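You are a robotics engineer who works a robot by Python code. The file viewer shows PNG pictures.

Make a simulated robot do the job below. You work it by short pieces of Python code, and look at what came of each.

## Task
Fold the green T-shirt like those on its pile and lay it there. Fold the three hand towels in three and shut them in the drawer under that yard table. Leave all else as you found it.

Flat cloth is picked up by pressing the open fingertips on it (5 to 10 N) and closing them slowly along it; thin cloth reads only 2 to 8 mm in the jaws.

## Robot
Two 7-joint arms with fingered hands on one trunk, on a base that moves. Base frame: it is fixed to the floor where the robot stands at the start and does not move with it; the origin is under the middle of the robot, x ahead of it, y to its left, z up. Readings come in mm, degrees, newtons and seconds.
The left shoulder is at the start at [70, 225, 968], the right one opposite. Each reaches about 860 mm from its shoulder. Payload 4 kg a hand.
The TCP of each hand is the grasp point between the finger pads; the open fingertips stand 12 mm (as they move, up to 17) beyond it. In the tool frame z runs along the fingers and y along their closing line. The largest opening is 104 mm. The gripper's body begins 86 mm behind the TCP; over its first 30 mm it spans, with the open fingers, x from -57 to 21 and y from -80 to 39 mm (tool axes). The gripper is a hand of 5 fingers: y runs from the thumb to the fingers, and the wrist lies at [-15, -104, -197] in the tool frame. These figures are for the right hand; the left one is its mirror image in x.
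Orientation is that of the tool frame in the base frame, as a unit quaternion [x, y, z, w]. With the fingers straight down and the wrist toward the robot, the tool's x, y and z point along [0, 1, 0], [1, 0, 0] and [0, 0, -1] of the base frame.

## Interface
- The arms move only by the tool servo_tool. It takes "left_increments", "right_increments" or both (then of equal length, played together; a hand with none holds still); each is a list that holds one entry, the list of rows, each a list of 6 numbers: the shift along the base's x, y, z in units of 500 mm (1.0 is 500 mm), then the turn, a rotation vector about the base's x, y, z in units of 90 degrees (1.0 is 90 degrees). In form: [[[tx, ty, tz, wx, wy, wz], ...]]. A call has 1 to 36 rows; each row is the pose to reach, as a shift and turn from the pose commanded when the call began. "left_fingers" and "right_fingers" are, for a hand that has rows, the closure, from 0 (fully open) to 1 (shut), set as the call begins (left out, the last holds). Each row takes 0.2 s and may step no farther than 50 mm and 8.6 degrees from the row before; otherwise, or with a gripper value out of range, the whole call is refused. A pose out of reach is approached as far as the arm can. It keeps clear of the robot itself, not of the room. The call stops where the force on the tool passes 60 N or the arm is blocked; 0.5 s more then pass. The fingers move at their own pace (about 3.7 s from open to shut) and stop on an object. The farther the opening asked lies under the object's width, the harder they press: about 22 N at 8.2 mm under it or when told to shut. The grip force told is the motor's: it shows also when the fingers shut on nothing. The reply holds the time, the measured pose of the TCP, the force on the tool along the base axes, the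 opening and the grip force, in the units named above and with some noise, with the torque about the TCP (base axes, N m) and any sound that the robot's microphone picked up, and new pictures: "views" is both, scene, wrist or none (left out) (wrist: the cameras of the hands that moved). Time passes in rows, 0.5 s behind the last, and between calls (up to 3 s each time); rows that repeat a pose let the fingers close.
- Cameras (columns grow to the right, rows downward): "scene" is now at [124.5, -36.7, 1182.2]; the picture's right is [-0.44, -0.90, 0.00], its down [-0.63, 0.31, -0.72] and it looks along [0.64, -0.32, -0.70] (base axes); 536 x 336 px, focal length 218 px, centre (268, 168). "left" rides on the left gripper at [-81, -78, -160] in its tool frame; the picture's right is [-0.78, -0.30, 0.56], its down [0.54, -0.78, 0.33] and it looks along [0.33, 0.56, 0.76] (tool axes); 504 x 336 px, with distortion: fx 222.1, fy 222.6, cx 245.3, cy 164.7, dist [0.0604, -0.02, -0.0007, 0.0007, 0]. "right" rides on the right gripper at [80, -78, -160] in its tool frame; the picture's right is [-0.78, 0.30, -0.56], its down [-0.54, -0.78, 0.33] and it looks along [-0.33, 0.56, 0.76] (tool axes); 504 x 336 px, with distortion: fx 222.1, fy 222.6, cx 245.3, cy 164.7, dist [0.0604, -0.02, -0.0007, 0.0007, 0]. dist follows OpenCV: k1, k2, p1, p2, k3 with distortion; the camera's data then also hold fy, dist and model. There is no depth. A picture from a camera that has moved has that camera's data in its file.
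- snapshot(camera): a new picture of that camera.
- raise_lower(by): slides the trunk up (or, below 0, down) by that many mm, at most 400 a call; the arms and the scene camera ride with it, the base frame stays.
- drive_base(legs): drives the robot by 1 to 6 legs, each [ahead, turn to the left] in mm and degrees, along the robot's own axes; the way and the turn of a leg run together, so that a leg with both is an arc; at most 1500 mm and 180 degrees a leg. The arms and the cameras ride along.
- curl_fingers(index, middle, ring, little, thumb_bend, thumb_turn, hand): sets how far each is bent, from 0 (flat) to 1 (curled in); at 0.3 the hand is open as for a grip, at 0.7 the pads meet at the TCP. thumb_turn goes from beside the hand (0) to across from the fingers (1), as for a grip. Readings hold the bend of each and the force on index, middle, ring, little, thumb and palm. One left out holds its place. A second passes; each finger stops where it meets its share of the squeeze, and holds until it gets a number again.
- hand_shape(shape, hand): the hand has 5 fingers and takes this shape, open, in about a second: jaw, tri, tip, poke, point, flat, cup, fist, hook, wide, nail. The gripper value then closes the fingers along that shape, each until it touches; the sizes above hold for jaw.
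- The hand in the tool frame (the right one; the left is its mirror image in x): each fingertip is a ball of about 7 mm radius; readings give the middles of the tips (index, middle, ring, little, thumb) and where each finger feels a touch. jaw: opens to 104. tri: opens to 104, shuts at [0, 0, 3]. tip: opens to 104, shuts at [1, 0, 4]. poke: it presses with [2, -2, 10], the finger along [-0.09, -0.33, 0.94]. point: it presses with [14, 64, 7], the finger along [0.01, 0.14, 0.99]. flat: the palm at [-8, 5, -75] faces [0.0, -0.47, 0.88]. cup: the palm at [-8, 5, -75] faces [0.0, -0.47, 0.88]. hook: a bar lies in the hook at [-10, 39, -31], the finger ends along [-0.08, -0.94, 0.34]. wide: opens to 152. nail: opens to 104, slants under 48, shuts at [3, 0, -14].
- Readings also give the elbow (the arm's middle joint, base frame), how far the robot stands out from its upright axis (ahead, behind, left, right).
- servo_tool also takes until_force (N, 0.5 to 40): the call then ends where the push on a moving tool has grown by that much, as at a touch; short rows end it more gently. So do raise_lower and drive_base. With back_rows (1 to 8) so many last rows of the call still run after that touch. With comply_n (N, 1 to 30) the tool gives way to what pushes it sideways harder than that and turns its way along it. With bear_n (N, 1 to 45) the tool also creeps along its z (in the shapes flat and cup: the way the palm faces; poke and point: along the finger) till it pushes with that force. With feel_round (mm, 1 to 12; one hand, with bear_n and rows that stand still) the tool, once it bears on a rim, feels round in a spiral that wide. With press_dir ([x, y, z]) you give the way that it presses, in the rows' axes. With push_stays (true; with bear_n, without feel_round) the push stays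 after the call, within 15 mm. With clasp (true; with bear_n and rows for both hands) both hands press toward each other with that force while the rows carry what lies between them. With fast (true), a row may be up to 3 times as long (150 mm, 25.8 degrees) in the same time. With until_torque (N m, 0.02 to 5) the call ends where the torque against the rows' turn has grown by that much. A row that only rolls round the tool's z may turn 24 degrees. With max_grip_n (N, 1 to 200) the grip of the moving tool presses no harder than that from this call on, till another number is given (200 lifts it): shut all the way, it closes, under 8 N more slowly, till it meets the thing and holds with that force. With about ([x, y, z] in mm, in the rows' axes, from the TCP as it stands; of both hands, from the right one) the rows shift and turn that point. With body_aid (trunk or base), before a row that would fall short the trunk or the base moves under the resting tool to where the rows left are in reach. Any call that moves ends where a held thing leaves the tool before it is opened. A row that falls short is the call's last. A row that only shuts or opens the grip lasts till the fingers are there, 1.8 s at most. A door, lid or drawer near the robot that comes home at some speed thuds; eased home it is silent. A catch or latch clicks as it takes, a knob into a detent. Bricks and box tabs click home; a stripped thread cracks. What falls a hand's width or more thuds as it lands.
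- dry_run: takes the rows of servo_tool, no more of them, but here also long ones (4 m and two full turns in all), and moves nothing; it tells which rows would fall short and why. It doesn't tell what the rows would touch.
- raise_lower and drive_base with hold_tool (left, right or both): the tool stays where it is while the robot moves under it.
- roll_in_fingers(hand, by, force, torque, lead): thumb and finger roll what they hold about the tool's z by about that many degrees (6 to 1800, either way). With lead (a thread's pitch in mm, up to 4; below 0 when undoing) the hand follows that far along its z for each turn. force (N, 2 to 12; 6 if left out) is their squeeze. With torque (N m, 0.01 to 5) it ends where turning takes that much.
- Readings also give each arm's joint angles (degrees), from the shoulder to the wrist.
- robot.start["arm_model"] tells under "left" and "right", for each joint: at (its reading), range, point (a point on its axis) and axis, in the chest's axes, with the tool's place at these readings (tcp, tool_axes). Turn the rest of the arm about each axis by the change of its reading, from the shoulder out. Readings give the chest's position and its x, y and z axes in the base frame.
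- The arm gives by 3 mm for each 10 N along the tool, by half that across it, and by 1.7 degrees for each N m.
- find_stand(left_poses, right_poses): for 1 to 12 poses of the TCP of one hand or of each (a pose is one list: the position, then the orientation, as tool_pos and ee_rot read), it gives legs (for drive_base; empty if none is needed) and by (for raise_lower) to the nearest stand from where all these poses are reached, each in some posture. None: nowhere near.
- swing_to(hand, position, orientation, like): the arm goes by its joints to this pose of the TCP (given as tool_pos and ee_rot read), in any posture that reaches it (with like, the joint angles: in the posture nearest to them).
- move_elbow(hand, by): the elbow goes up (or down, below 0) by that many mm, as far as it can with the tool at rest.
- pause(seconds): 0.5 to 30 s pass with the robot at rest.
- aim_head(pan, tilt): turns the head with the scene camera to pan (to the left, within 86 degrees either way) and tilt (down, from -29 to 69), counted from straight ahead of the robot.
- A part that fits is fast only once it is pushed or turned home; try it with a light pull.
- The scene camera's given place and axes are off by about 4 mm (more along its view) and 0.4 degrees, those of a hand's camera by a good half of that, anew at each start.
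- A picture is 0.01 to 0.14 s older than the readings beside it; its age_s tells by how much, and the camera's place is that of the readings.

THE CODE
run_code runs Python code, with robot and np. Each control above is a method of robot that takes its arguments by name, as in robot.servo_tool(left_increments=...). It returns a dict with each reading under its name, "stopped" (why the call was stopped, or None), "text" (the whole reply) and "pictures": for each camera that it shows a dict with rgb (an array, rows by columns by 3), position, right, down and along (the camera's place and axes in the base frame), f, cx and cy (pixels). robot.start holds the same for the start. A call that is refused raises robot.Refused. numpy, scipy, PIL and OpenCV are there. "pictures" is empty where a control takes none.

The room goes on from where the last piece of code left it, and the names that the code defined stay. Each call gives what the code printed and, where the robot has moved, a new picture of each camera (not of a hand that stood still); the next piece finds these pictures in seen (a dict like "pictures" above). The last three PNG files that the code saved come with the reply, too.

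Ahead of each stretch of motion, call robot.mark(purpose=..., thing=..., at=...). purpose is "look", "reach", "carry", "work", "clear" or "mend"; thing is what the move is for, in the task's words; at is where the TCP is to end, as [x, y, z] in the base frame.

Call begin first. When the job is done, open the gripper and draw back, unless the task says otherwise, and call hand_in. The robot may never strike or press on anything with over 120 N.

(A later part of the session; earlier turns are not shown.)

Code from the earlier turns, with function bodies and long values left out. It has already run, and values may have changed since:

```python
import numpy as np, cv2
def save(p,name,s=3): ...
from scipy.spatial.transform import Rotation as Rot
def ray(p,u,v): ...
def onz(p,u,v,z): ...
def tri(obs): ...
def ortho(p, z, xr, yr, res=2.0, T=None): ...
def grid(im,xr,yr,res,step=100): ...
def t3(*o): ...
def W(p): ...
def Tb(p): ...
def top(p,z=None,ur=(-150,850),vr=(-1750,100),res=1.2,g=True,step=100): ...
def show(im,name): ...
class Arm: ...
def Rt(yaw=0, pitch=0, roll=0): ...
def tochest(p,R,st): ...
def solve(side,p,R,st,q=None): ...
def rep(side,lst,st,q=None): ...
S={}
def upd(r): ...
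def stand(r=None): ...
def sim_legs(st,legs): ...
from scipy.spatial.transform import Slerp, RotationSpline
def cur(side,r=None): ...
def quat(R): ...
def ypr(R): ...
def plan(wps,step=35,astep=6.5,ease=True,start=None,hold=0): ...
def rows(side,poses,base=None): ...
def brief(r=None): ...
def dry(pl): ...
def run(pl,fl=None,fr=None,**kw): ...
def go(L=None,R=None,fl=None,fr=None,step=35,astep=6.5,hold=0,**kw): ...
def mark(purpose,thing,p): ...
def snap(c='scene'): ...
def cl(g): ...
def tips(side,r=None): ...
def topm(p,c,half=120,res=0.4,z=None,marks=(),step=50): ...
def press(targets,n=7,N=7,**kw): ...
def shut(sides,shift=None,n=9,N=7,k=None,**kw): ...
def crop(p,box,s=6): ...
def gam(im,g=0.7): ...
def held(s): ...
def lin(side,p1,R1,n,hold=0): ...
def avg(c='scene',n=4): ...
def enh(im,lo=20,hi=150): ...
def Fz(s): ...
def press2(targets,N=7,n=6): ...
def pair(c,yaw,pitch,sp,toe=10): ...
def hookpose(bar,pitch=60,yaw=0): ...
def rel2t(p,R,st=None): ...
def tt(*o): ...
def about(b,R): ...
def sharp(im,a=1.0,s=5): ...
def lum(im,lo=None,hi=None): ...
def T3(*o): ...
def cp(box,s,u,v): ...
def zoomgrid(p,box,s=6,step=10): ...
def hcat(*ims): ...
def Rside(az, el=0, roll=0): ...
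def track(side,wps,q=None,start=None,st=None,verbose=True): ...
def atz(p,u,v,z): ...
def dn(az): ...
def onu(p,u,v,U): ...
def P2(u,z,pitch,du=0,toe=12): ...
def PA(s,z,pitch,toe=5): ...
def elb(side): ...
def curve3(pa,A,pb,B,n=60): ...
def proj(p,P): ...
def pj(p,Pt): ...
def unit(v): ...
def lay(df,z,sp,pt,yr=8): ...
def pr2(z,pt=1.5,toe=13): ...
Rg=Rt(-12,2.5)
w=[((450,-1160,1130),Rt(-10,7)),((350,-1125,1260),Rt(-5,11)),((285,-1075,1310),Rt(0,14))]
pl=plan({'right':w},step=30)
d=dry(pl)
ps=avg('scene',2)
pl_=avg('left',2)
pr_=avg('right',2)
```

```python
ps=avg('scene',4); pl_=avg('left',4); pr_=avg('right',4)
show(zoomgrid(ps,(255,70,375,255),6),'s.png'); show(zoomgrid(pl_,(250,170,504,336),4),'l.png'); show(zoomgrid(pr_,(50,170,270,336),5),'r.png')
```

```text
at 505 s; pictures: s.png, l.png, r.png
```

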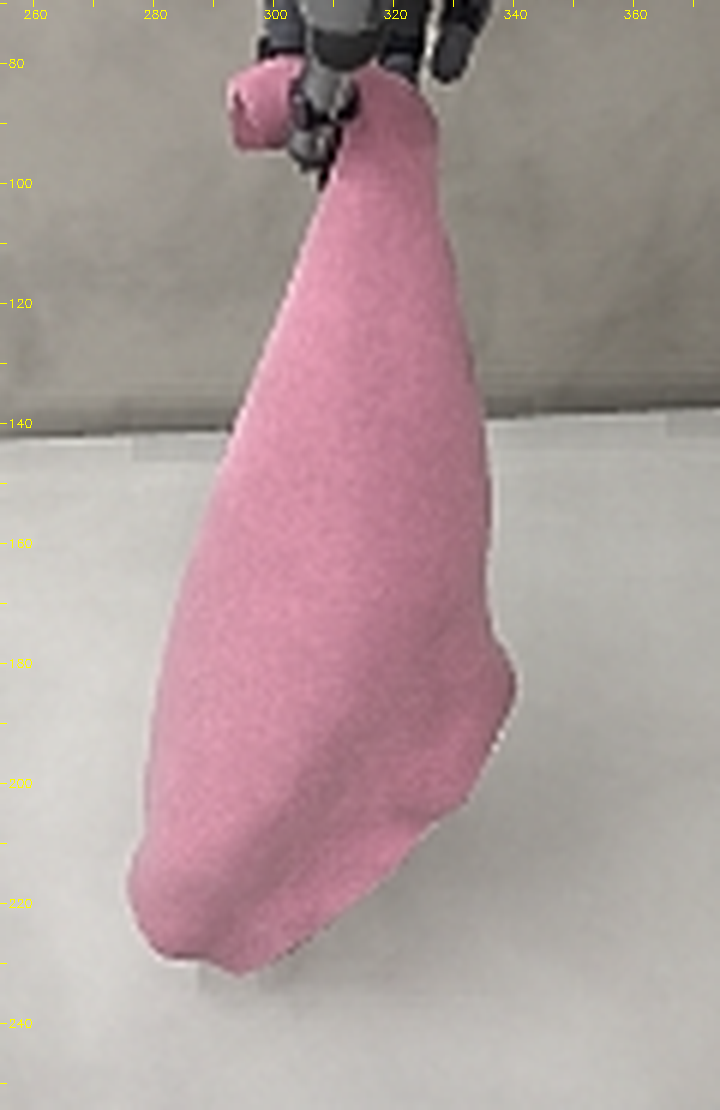

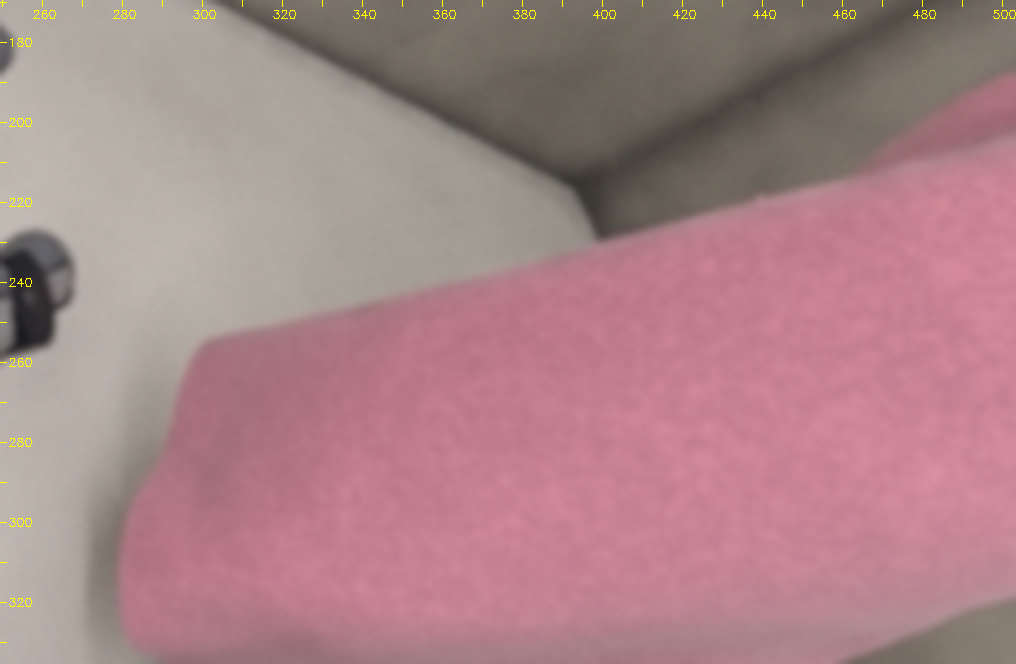

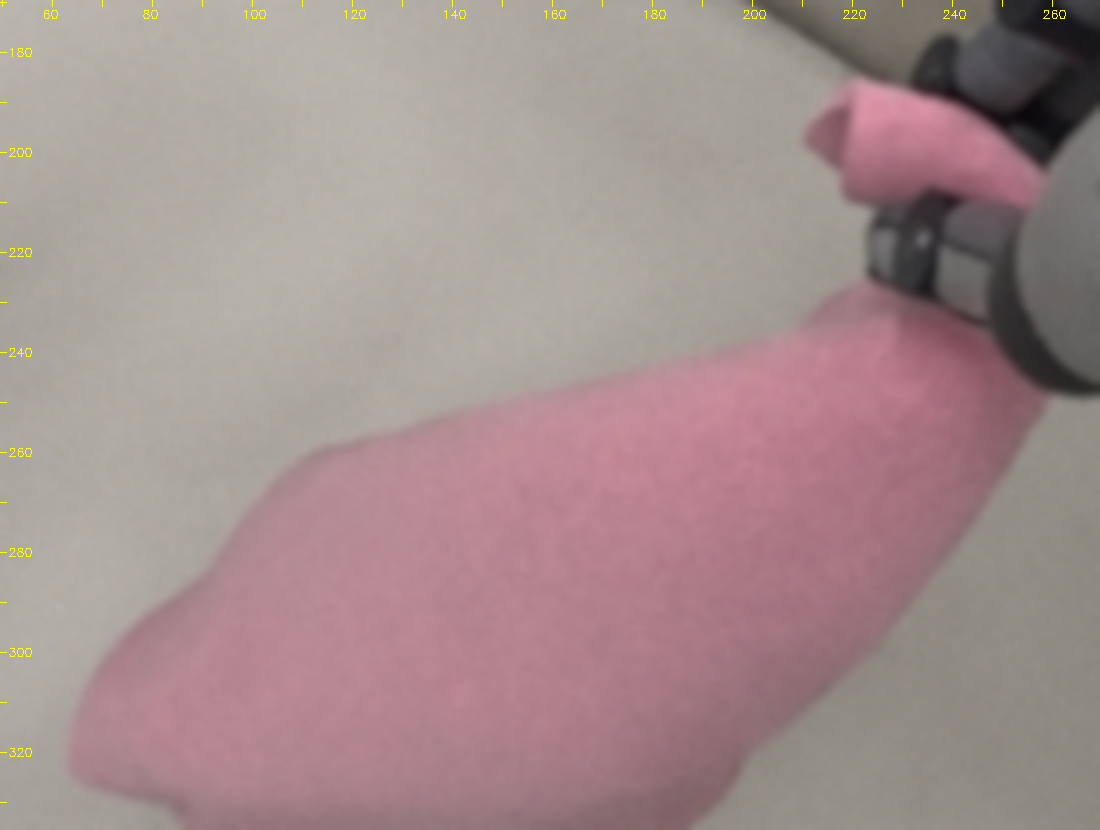

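```python
print(T3((pl_,300,254.5),(pr_,111,260)), T3((pl_,284,332),(pr_,65,325),(ps,281,228.5)))
mark('carry','pink hand towel',(275,-1075,1310))
pl=plan({'right':[((275,-1075,1310),Rt(110,8))]},astep=6.5)
d=dry(pl); print(d['text'][:40])
assert 'every row' in d['text']
run(pl); brief(); print(held('right'))
```

```text
(array([  324.7, -1039.7,   926.8]), [[-0.2, -0.7], [-0.1, 0.7]]) (array([  222.4, -1037.1,   878.7]), [[-0.2, -2.9], [0.1, 2.5], [-0.5, 0.2]])
19 rows: every row is in reach
right fingertips at the last pose, as now bent (base frame): [[647.0, -1055.0, 1307.0], [664.0, -1052.0, 1305.0], [682.0, -1055.0, 1309.0], [697.0, -1051.0, 1322.0], [655.0, -1070.0, 1304.0]]
every row is in reach
right fingertips a
l [ 235. -860. 1090.] [ 27.9   0.2 -65.1] F [1.4 0.6 1.8] gap 37.2 grip 0.1 ff [0.0, 0.1, 0.0, 0.0, 0.0, 0.0] q [ 38  68 -65 141  -6 -53 150]
r [  276. -1075.  1310.] [109.9   7.5   0.3] F [ 1.  -0.3 -0.8] gap 0.0 grip 22.0 ff [0.1, 0.1, 0.1, 0.0, 0.0, 0.0] q [106  25 -78  60 137 -97 -64]
t 509.7 stand [-251.7 -962.    -4.2 1281.6] []
{'thumb': [2.4, -13.1, 4.0], 'index': [7.0, 2.2, 3.8], 'middle': [-9.8, 4.2, 5.0], 'gap': 0.0}
at 510 s; pictures: scene, right
```

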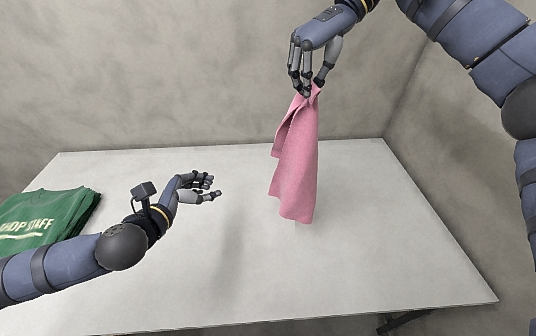

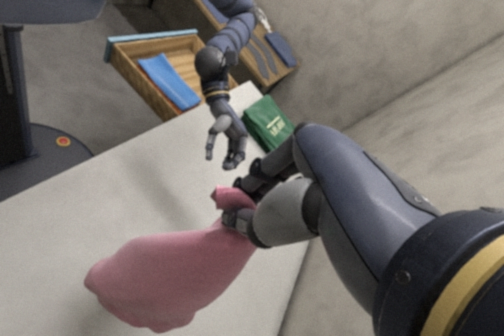

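```python
ps=avg('scene',3); pl_=avg('left',3); pr_=avg('right',3)
show(zoomgrid(ps,(245,70,365,255),6),'s.png'); show(zoomgrid(pl_,(240,100,504,336),4),'l.png'); show(zoomgrid(pr_,(50,140,270,336),5),'r.png')
```

```text
at 512 s; pictures: s.png, l.png, r.png
```

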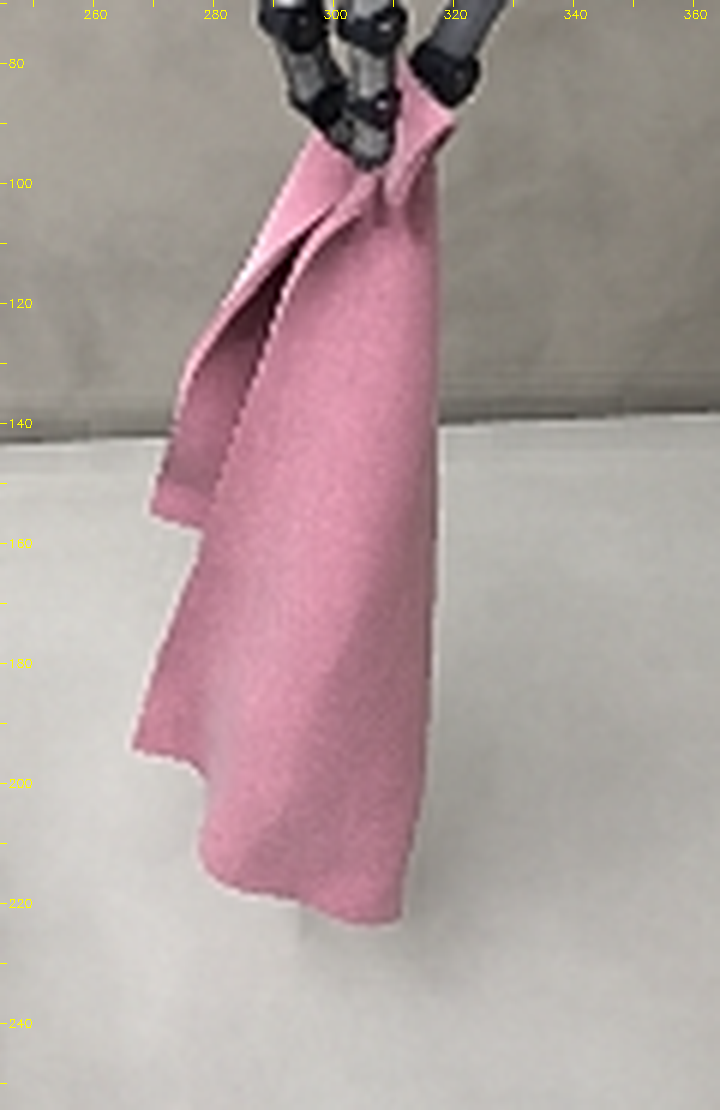

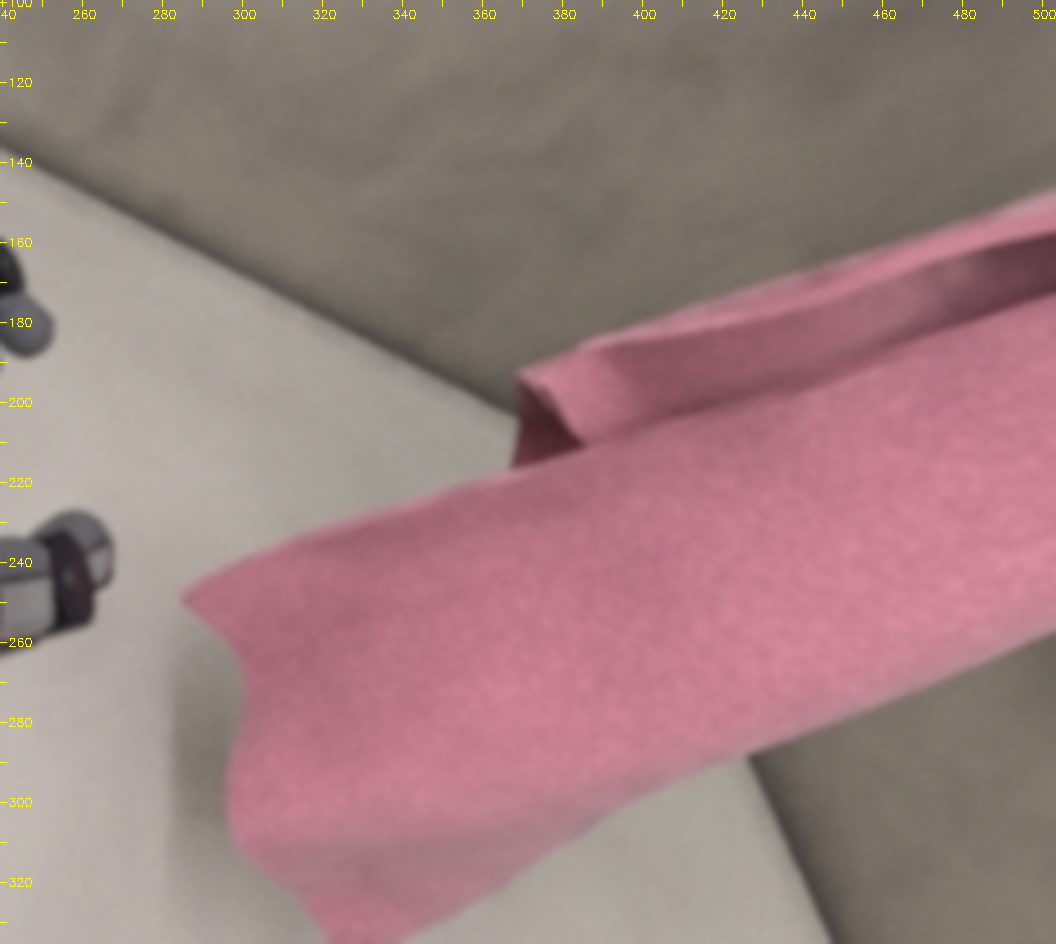

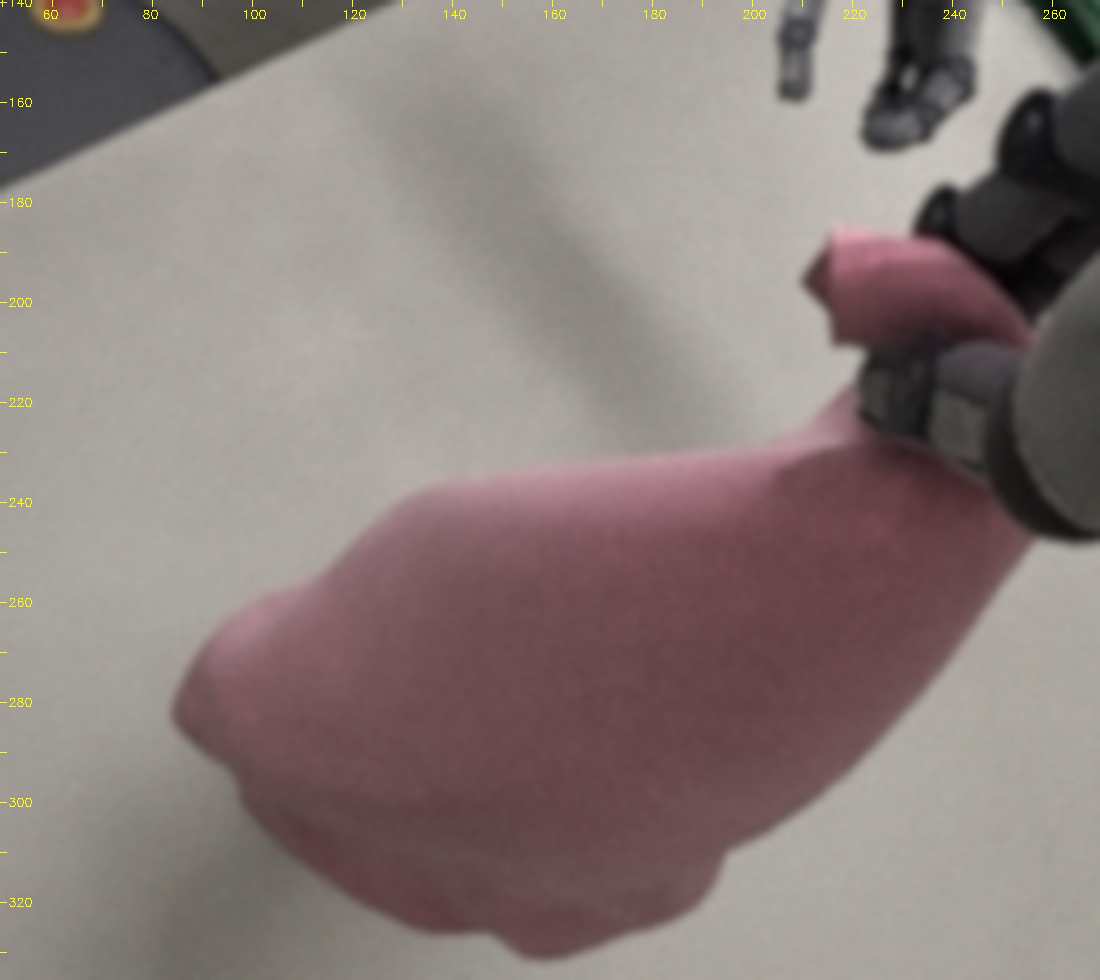

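```python
C0,e=T3((ps,266.3,194.3),(pl_,284.8,249)); print(C0,e,np.linalg.norm(C0-cur('right')[0]))
print('bottom edge')
E=curve3(pl_,[(284.8,249),(292,254.5),(298,261),(300.5,271),(298,284),(296,298),(299,312),(312,321)],ps,[(266.3,194.3),(271,195),(276,196.3),(278.7,200),(278.5,205),(277.3,211),(280,215.5),(286,218),(295,219.5),(303,223)])
print('free edge')
E2=curve3(pl_,[(300,239),(320,232),(345,224),(368,217),(420,201)],ps,[(266.3,194.3),(271,180),(278,158),(283,142),(289,125),(295,112)])
print('short flap',T3((ps,269.3,155),(pl_,368.5,192.5)))
```

```text
[ 313.2 -999.   940.3] [[-0.0, 0.2], [0.2, -0.3]] 378.8044845254174
bottom edge
(284.8, 249) [  326. -1012.   921.] 0.0 [270.  194.9]
(292, 254.5) [  318. -1023.   926.] 0.0 [273.6 195.7]
(298, 261) [  308. -1033.   929.] 0.4 [276.8 197.4]
(300.5, 271) [  293. -1037.   928.] 0.8 [278.6 201.4]
(298, 284) [  273. -1034.   925.] 0.0 [278.1 207. ]
(296, 298) [  255. -1033.   918.] 0.0 [278.6 213.1]
(299, 312) [  284. -1129.   799.] 0.0 [303. 223.]
(312, 321) [  251. -1104.   867.] 0.0 [299.6 221.5]
free edge
(300, 239) [  319. -1007.   970.] 1.1 [268.6 187.3]
(320, 232) [  317. -1015.  1009.] 0.4 [271.4 178.8]
(345, 224) [  312. -1022.  1050.] 0.4 [274.1 170.4]
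(368, 217) [  307. -1027.  1082.] 0.4 [276.3 163.3]
(420, 201) [  299. -1036.  1139.] 0.1 [280.7 149.2]
short flap (array([  320. , -1008.2,  1104.6]), [[-0.1, -0.5], [-0.2, 1.1]])
at 512 s; pictures: none, as the robot has not moved
```

```python
eb=unit([-5,-34,-10]); ee=unit([0.05,-0.22,0.97])
RLg=Rside(-88,-26); zz=RLg[:,2]
Pg=C0+19*eb+24*ee; pre=Pg-58*zz
print(Pg.round(),pre.round())
track('left',[(pre,RLg),(Pg,RLg)])
mark('reach','pink hand towel',Pg)
pl=plan({'left':[(pre+[-8,35,30],RLg),(pre,RLg)]},step=30)
d=dry(pl); print(d['text'][:40])
assert 'every row' in d['text']
run(pl,fl=cl(34)); brief()
pl0=pl_
ps=avg('scene',4); pl_=avg('left',3); pr_=avg('right',3)
show(zoomgrid(ps,(205,140,335,240),8),'s.png'); show(zoomgrid(pl_,(170,100,430,336),4),'l.png'); show(zoomgrid(pr_,(70,150,250,330),5),'r.png')
```

```text
[  312. -1022.   958.] [ 310. -970.  984.]
   l worst 0 q [ 43  36 -72  97   9 -19 120] elbow [ 264.  402. -200.]
8 rows: every row is in reach
left fingertips at the last pose, as now bent (base frame): [[734.0, -973.0, 987.0], [735.0, -965.0, 972.0], [737.0, -956.0, 959.0], [743.0, -938.0, 950.0], [685.0, -960.0, 983.0]]
every row is in reach
left fingertips at
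l [ 310. -971.  984.] [  1.9   0.1 -64.2] F [2.1 2.3 2. ] gap 36.0 grip 0.0 ff [0.0, 0.0, 0.0, 0.0, 0.0, 0.0] q [ 49  46 -78 102   8 -15 127]
r [  276. -1075.  1310.] [109.7   7.6   0.3] F [ 0.8 -0.  -0.8] gap 0.0 grip 22.2 ff [0.1, 0.0, 0.0, 0.1, 0.0, 0.1] q [106  25 -78  60 137 -97 -64]
t 513.8 stand [-251.7 -962.    -4.2 1281.6] []
at 515 s; pictures: scene, left, s.png, l.png, r.png
```

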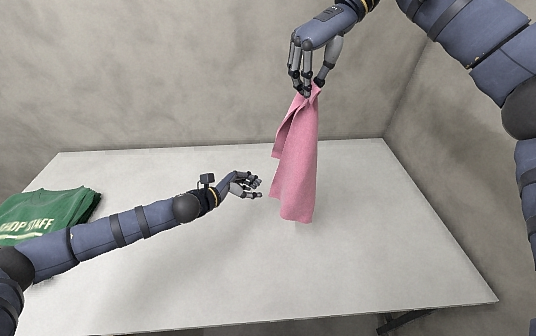

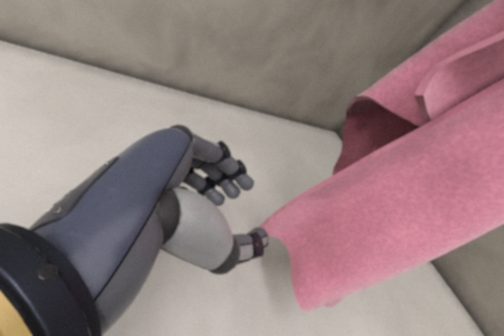

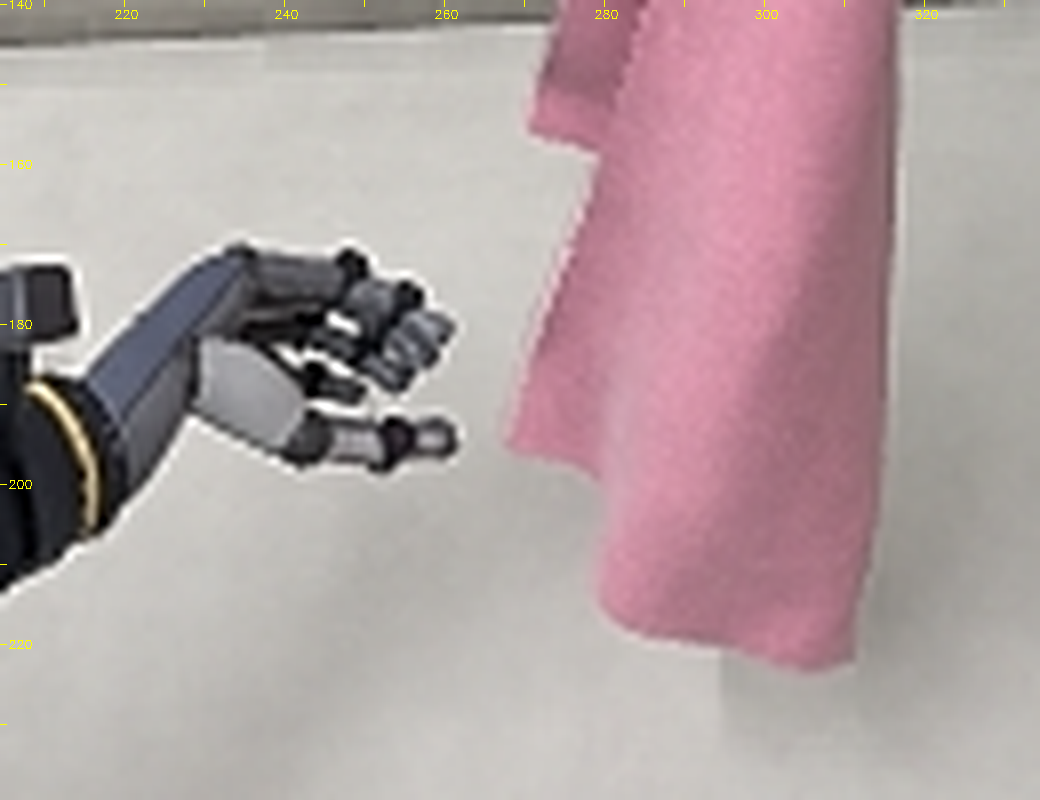

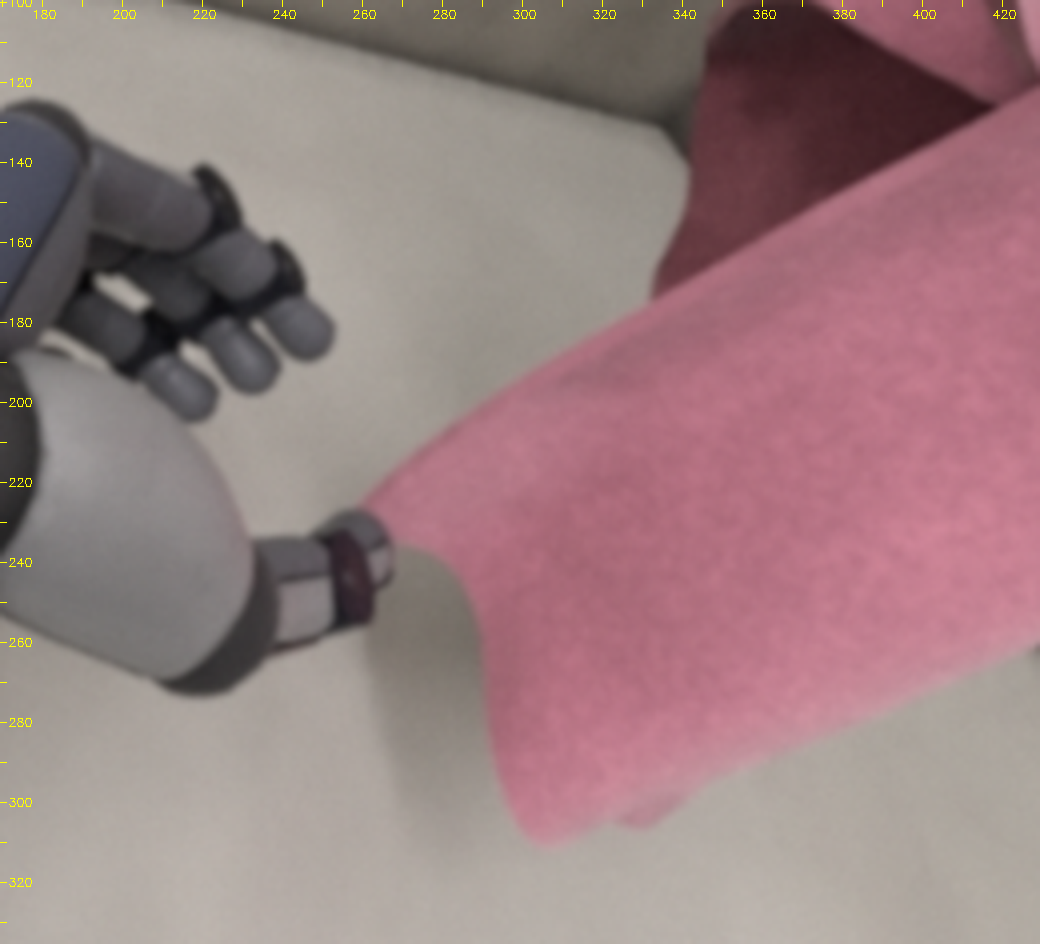

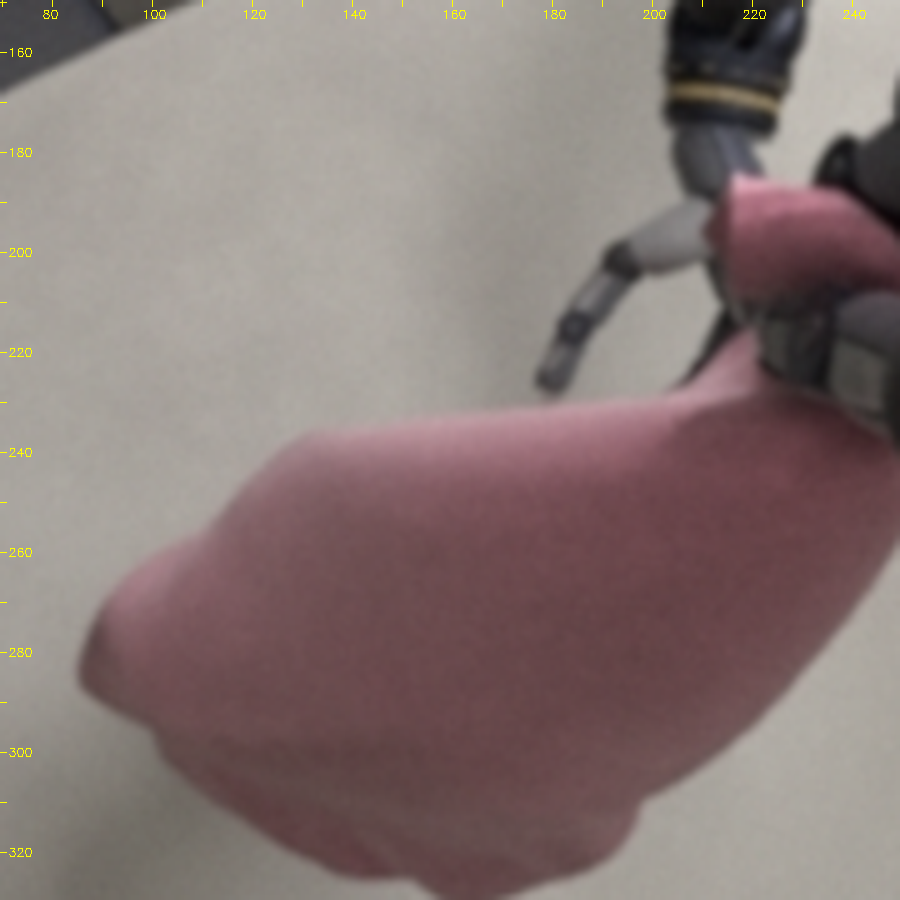

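```python
p,R=cur('left')
Cn,e=T3((ps,267.3,195),(pl_,254,231)); print(Cn,e,(R.T@(Cn-p)).round())
E=curve3(pl_,[(268,236),(278,238),(286,245),(290,258),(292,280),(298,302)],ps,[(267.3,195),(271,196),(276,197.5),(279.7,200),(279.5,205),(278.7,211),(281,216.5),(286,219)])
print([(R.T@(x-p)).round() for x in E])
E2=curve3(pl_,[(270,215),(295,197),(332,175),(380,148)],ps,[(267.3,195),(272,180),(279,159),(284,142)])
print([(R.T@(x-p)).round() for x in E2])
```

```text
[  309.5 -1001.2   938.2] [[-0.3, 0.8], [1.0, -2.4]] [28. -1. 47.]
(268, 236) [  314. -1044.   902.] 0.0 [279.7 200.6]
(278, 238) [  303. -1040.   923.] 0.1 [279.2 199.6]
(286, 245) [  291. -1040.   931.] 0.5 [279.7 201.2]
(290, 258) [  277. -1038.   933.] 0.6 [279.5 204.2]
(292, 280) [  258. -1034.   929.] 0.8 [278.8 210.3]
(298, 302) [  240. -1039.   921.] 1.9 [281.1 216.5]
[array([ 42.,   2., 102.]), array([25., -9., 89.]), array([ 18., -21.,  85.]), array([ 17., -35.,  82.]), array([ 23., -54.,  79.]), array([ 28., -72.,  86.])]
(270, 215) [  312. -1007.   962.] 0.6 [268.7 190.5]
(295, 197) [  312. -1014.   996.] 0.8 [271.  183.3]
(332, 175) [  310. -1021.  1036.] 1.0 [273.9 174.4]
(380, 148) [  304. -1028.  1074.] 0.4 [276.6 166.3]
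[array([ 4.,  1., 42.]), array([-29.,   1.,  33.]), array([-69.,  -2.,  23.]), array([-106.,   -7.,   12.])]
at 515 s; pictures: none, as the robot has not moved
```

```python
Pg=p+R@np.array([2,0,64.])
go(L=[(Pg,RLg)],step=13)
mark('work','pink hand towel',Pg)
run({'left':[cur('left')]*5},fl=1); brief(); print(held('left'))
print(np.linalg.norm(cur('left')[0]-cur('right')[0]))
ps=avg('scene',2); pl_=avg('left',2)
show(zoomgrid(ps,(205,140,335,240),8),'s.png'); save(pl_,'l.png',2)
```

```text
l [  312. -1027.   954.] [  1.9  -0.  -64.1] F [0.1 1.1 2.2] gap 0.0 grip 21.8 ff [0.1, 0.1, 0.0, 0.0, 0.0, 0.1] q [ 46  36 -76  96   2 -18 129]
r [  276. -1075.  1310.] [109.7   7.6   0.3] F [ 0.9 -0.4 -0.6] gap 0.0 grip 22.3 ff [0.0, 0.0, 0.0, 0.0, 0.0, 0.1] q [106  25 -78  60 137 -98 -64]
t 520.2 stand [-251.7 -962.    -4.2 1280.5] []
{'thumb': [-1.1, -9.0, 5.1], 'index': [-6.0, 6.1, 5.3], 'middle': [6.8, 1.9, 4.8], 'gap': 0.0}
360.7471275006912
at 522 s; pictures: scene, left, s.png, l.png
```

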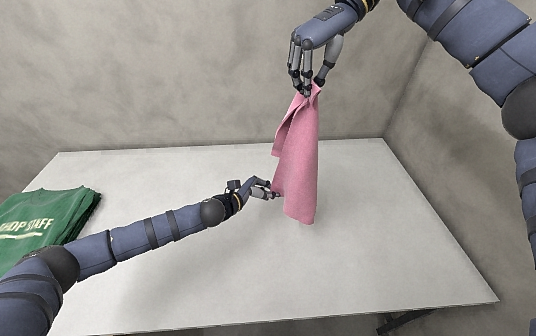

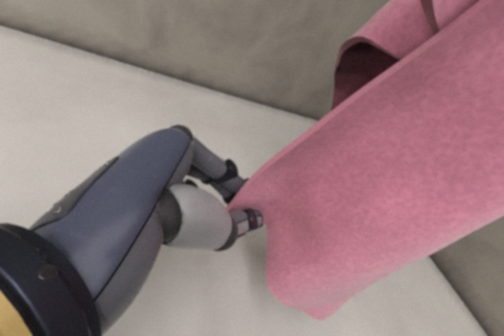

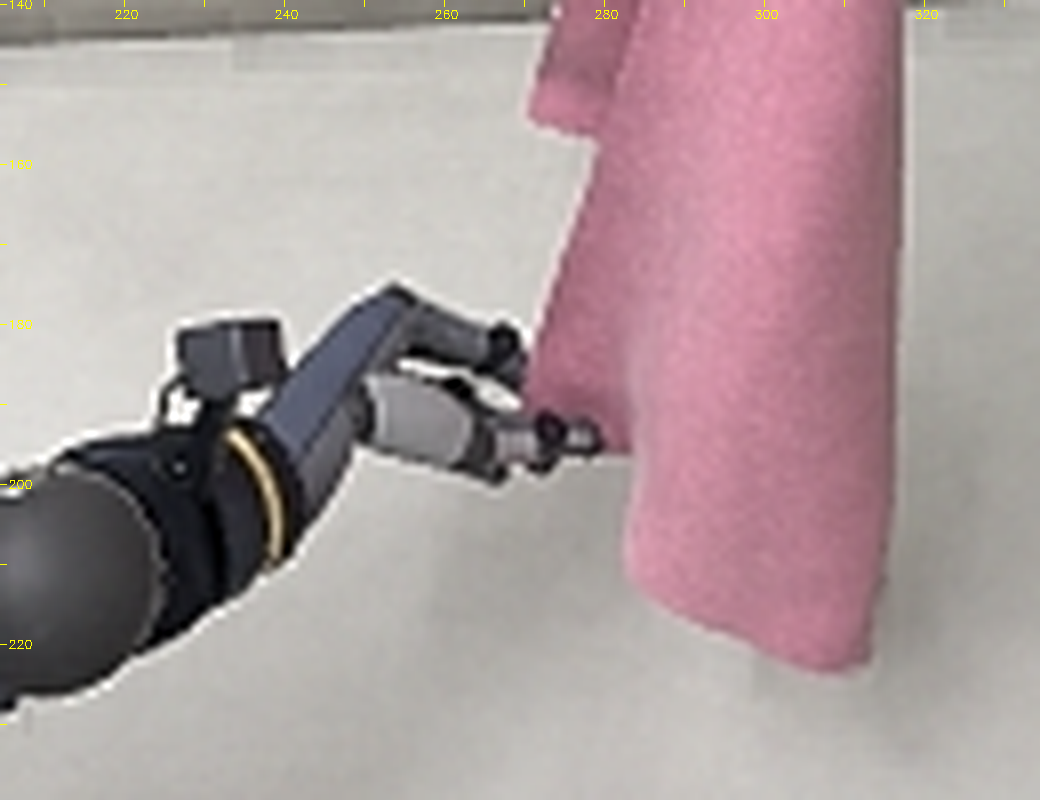

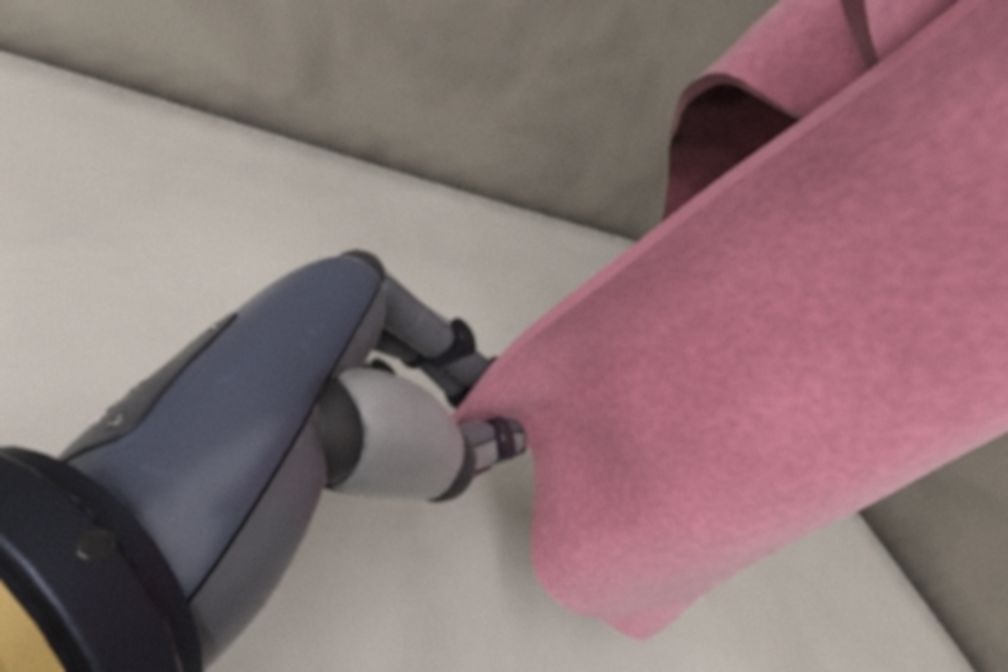

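```python
pl_=avg('left',6); ps=avg('scene',6); pr_=avg('right',4)
show(zoomgrid(pl_,(200,160,300,260),10),'l.png'); show(zoomgrid(ps,(255,175,300,210),20),'s.png')
p,R=cur('left'); print(S['left_fingertips'])
print(pj(ps,tips('left')[4]),pj(ps,tips('left')[0]),pj(ps,tips('left')[1]))
for uu,vv in [(280,196),(283,196.3)]:
    o=Tb(np.array(ps['position'],float)); q=Tb(onz(ps,uu,vv,900)); dd=q-o; t=((p+R[:,1]*(-1))-o)@R[:,1]/(dd@R[:,1]); print((R.T@(o+t*dd-p)).round())
```

```text
[[-6.0, 6.1, 5.3], [6.8, 1.9, 4.8], [27.1, -1.5, 0.9], [43.0, 2.4, -11.9], [-1.1, -9.0, 5.1]]
[277.14573248 193.73676944] [277.26198479 189.09592701] [275.46662682 192.51949979]
[15. -1. 25.]
[13. -1. 36.]
at 522 s; pictures: l.png, s.png
```

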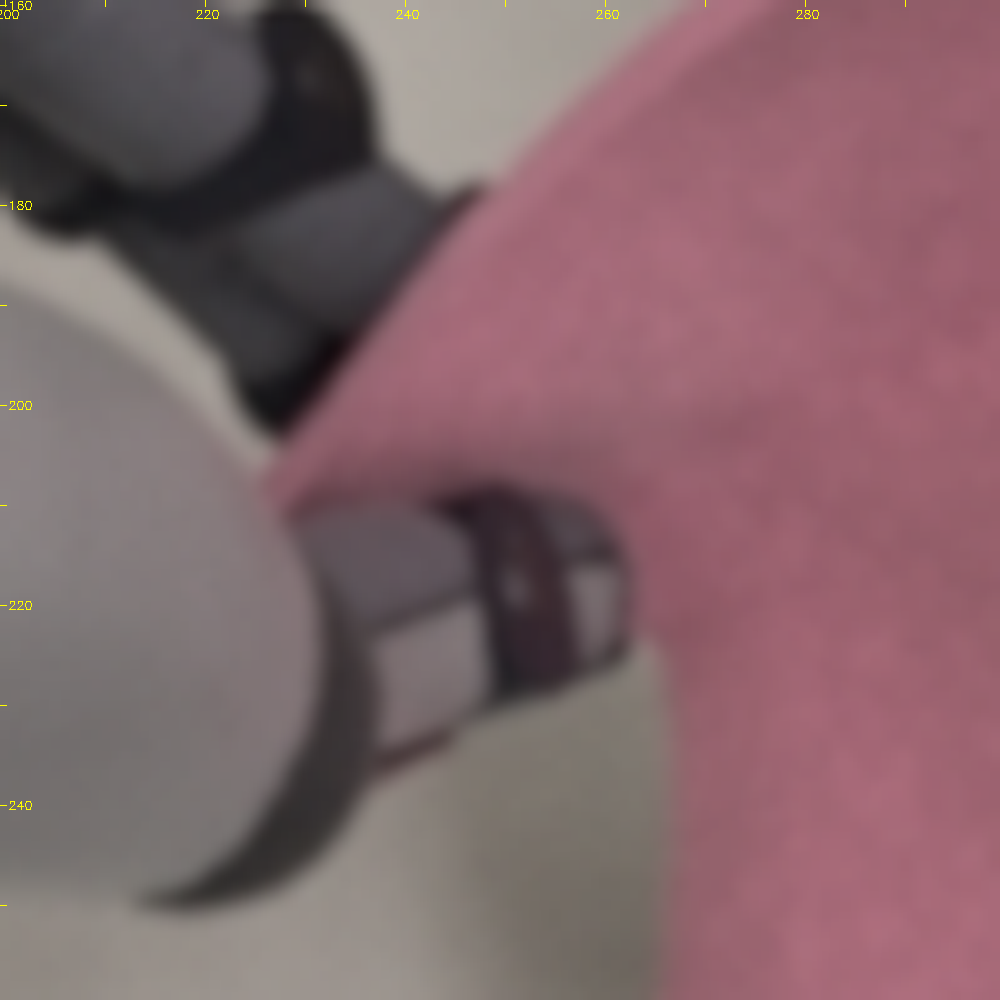

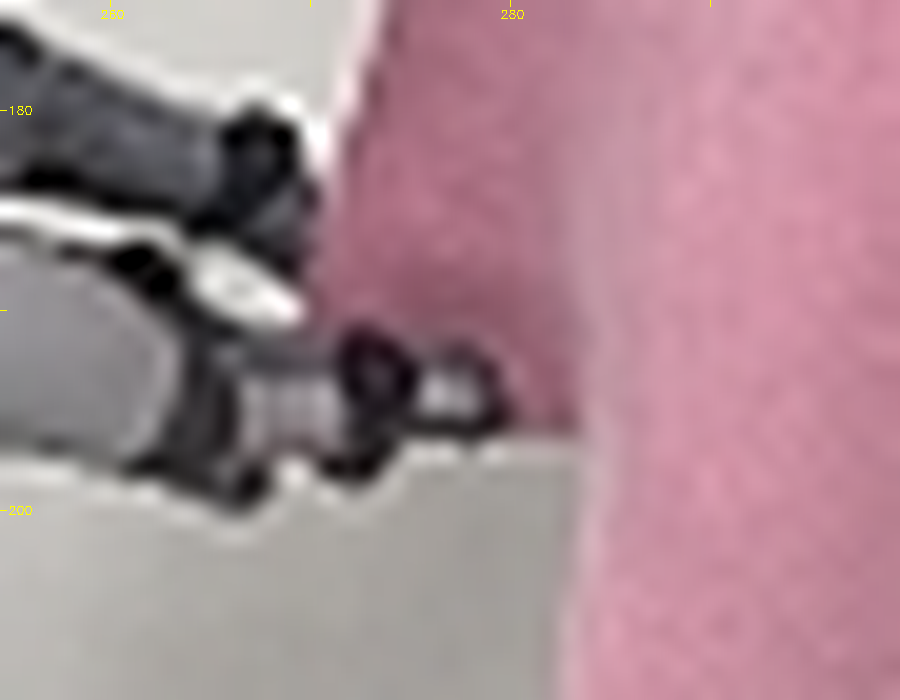

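```python
PSI=-25; f_=np.array([np.cos(np.radians(PSI)),np.sin(np.radians(PSI)),0]); l_=np.array([-f_[1],f_[0],0])
pL,RL0=cur('left'); pR,RR0=cur('right')
m0=(pL+pR)/2; d0=unit(pL-pR); m1=np.array([392,-985,1125.])
RL1=Rt(PSI-8,12); RR1=Rt(PSI+2,12)
sl=Slerp([0,1],Rot.from_matrix([RL0,RL1])); sr=Slerp([0,1],Rot.from_matrix([RR0,RR1]))
wl=[];wr=[]
ang=np.arccos(d0@l_)
for s,sp in zip(np.linspace(0,1,7)[1:],(342,330,324,322,326,335)):
    dd=(np.sin((1-s)*ang)*d0+np.sin(s*ang)*l_)/np.sin(ang)
    m=m0+(m1-m0)*s+np.array([0,0,25*np.sin(np.pi*s)])
    wl.append((m+dd*sp/2,sl(s).as_matrix())); wr.append((m-dd*sp/2,sr(s).as_matrix()))
track('left',wl); track('right',wr)
mark('carry','pink hand towel',wr[-1][0])
pl=plan({'left':wl,'right':wr},step=28,astep=6.5)
d=dry(pl); print(d['text'][:40])
assert 'every row' in d['text']
run(pl); brief(); print(held('left'),held('right'))
ps=avg('scene',1); show(zoomgrid(ps,(185,100,345,230),6),'s.png')
```

```text
l worst 15 q [ 123   29 -146   80  -42   14  170] elbow [326. 373. 147.]
   r worst 0 q [ 96  35 -95 111  46 -92  95] elbow [ 351. -397.   29.]
23 rows: every row is in reach
left fingertips at the last pose, as now bent (base frame): [[889.0, -870.0, 1121.0], [896.0, -858.0, 1120.0], [907.0, -841.0, 1124.0], [919.0, -830.0, 1138.0], [883.0, -856.0, 1119.0]]
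right fingertips at the last pose, as now bent (base frame): [[693.0, -1124.0, 1122.0], [683.0, -1138.0, 1121.0], [669.0, -1150.0, 1124.0], [661.0, -1162.0, 1138.0], [678.0, -1118.0, 1119.0]]
every row is in reach
left fingertips at
l [ 463. -832. 1125.] [-32.8  12.1   0.4] F [0.7 0.4 2.3] gap 0.0 grip 22.2 ff [0.1, 0.0, 0.1, 0.0, 0.0, 0.1] q [ 124   28 -147   80  -42   13  170]
r [  321. -1137.  1125.] [-22.9  12.1  -0.2] F [1.8 1.1 0.5] gap 0.0 grip 21.5 ff [0.1, 0.1, 0.0, 0.1, 0.0, 0.0] q [ 108   32 -109  111   52  -84  102]
t 527.3 stand [-251.7 -962.    -4.2 1280.1] []
{'thumb': [-2.1, -9.1, 4.8], 'index': [-6.0, 6.1, 5.3], 'middle': [7.3, 2.1, 5.6], 'gap': 0.0} {'thumb': [0.1, -11.7, 3.9], 'index': [7.6, 2.4, 3.7], 'middle': [-9.9, 3.4, 6.8], 'gap': 0.0}
at 529 s; pictures: scene, right, left, s.png
```

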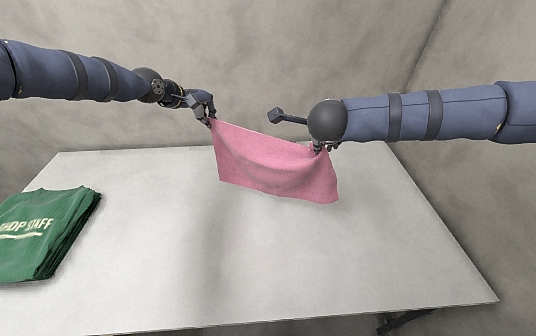

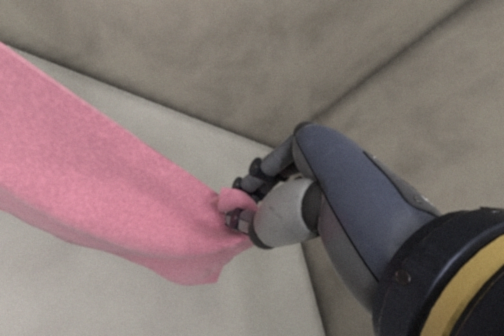

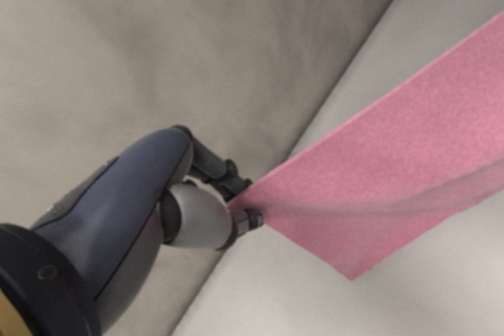

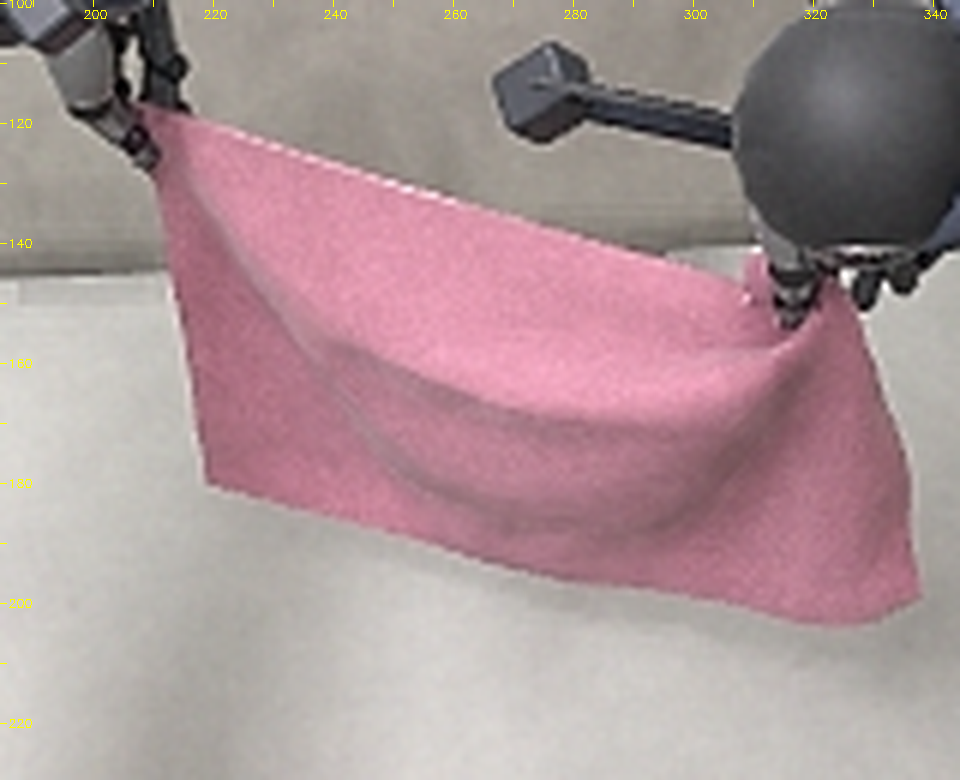

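```python
ps=avg('scene',3); pl_=avg('left',2); pr_=avg('right',2)
show(zoomgrid(ps,(185,100,345,230),6),'s.png'); show(zoomgrid(pr_,(60,120,300,320),4),'r.png')
Cc,e=T3((ps,218.5,180.5),(pl_,351,280)); print(Cc,e,np.linalg.norm(Cc-cur('left')[0]))
print(T3((ps,338,198.5),(pr_,217,281)))
m1=(cur('left')[0]+cur('right')[0])/2
def lay(df,z,sp,pt,yr=8,yl=-8):
    m=m1+f_*df; m[2]=z
    return (m+l_*sp/2,Rt(PSI+yl,pt)),(m-l_*sp/2,Rt(PSI+yr,pt))
w=[lay(14,1090,336,12,0),lay(2,1046,337,12,-2),lay(-104,943,338,10,-8),lay(-200,858,338,8,-12),lay(-252,828,338,6,-14)]
for a,b in w: print(a[0].round(),b[0].round())
ql=track('left',[a for a,b in w]); qr=track('right',[b for a,b in w])
pl=plan({'left':[a for a,b in w],'right':[b for a,b in w]},step=22)
d=dry(pl); print(d['text'][:40])
track('left',[((205,-740,920),Rt(-15,5)),((178,-825,945),Rt(42,3)),((178,-835,815),Rt(47,1.5))],q=ql,start=w[-1][0])
```

```text
[ 455.3 -819.9  861. ] [[-0.6, 0.2], [0.3, -1.4]] 263.9993420875198
(array([  286.9, -1228.3,   930.5]), [[0.1, -0.1], [-0.3, 0.2]])
[ 476. -838. 1090.] [  334. -1143.  1090.]
[ 465. -833. 1046.] [  323. -1138.  1046.]
[ 369. -788.  943.] [  226. -1094.   943.]
[ 282. -747.  858.] [  139. -1053.   858.]
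[ 235. -725.  828.] [   92. -1031.   828.]
   l worst 73 q [  68   66 -115  106    6  -19   73] elbow [207. 519. -65.]
   r worst 0 q [  64    7 -122  111   33 -110  153] elbow [ 362. -246. -153.]
21 rows: left hand would fall short: row 7, 8, 9, 10, 11, 12, 13 (row 7: joint 3, 7 at its end (1 is at the shoulder); short by 12.0 mm and 1.0 degrees; another posture of the arm reaches the last pose; with body_aid the robot looks for a place from which the rows are in reach)
left fingertips at the last pose, as now bent (base frame): [[689.0, -717.0, 824.0], [696.0, -704.0, 823.0], [708.0, -687.0, 827.0], [720.0, -677.0, 842.0], [682.0, -702.0, 824.0]]
right fingertips at the last pose, as now bent (base frame): [[493.0, -973.0, 825.0], [479.0, -985.0, 823.0], [463.0, -993.0, 827.0], [451.0, -1003.0, 840.0], [477.0, -967.0, 823.0]]
left hand would fall short: row 7, 8, 9,
   l worst 0 q [  61   29 -109  108   30 -101  144] elbow [ 327.  368. -150.]
at 530 s; pictures: scene, s.png, r.png
```

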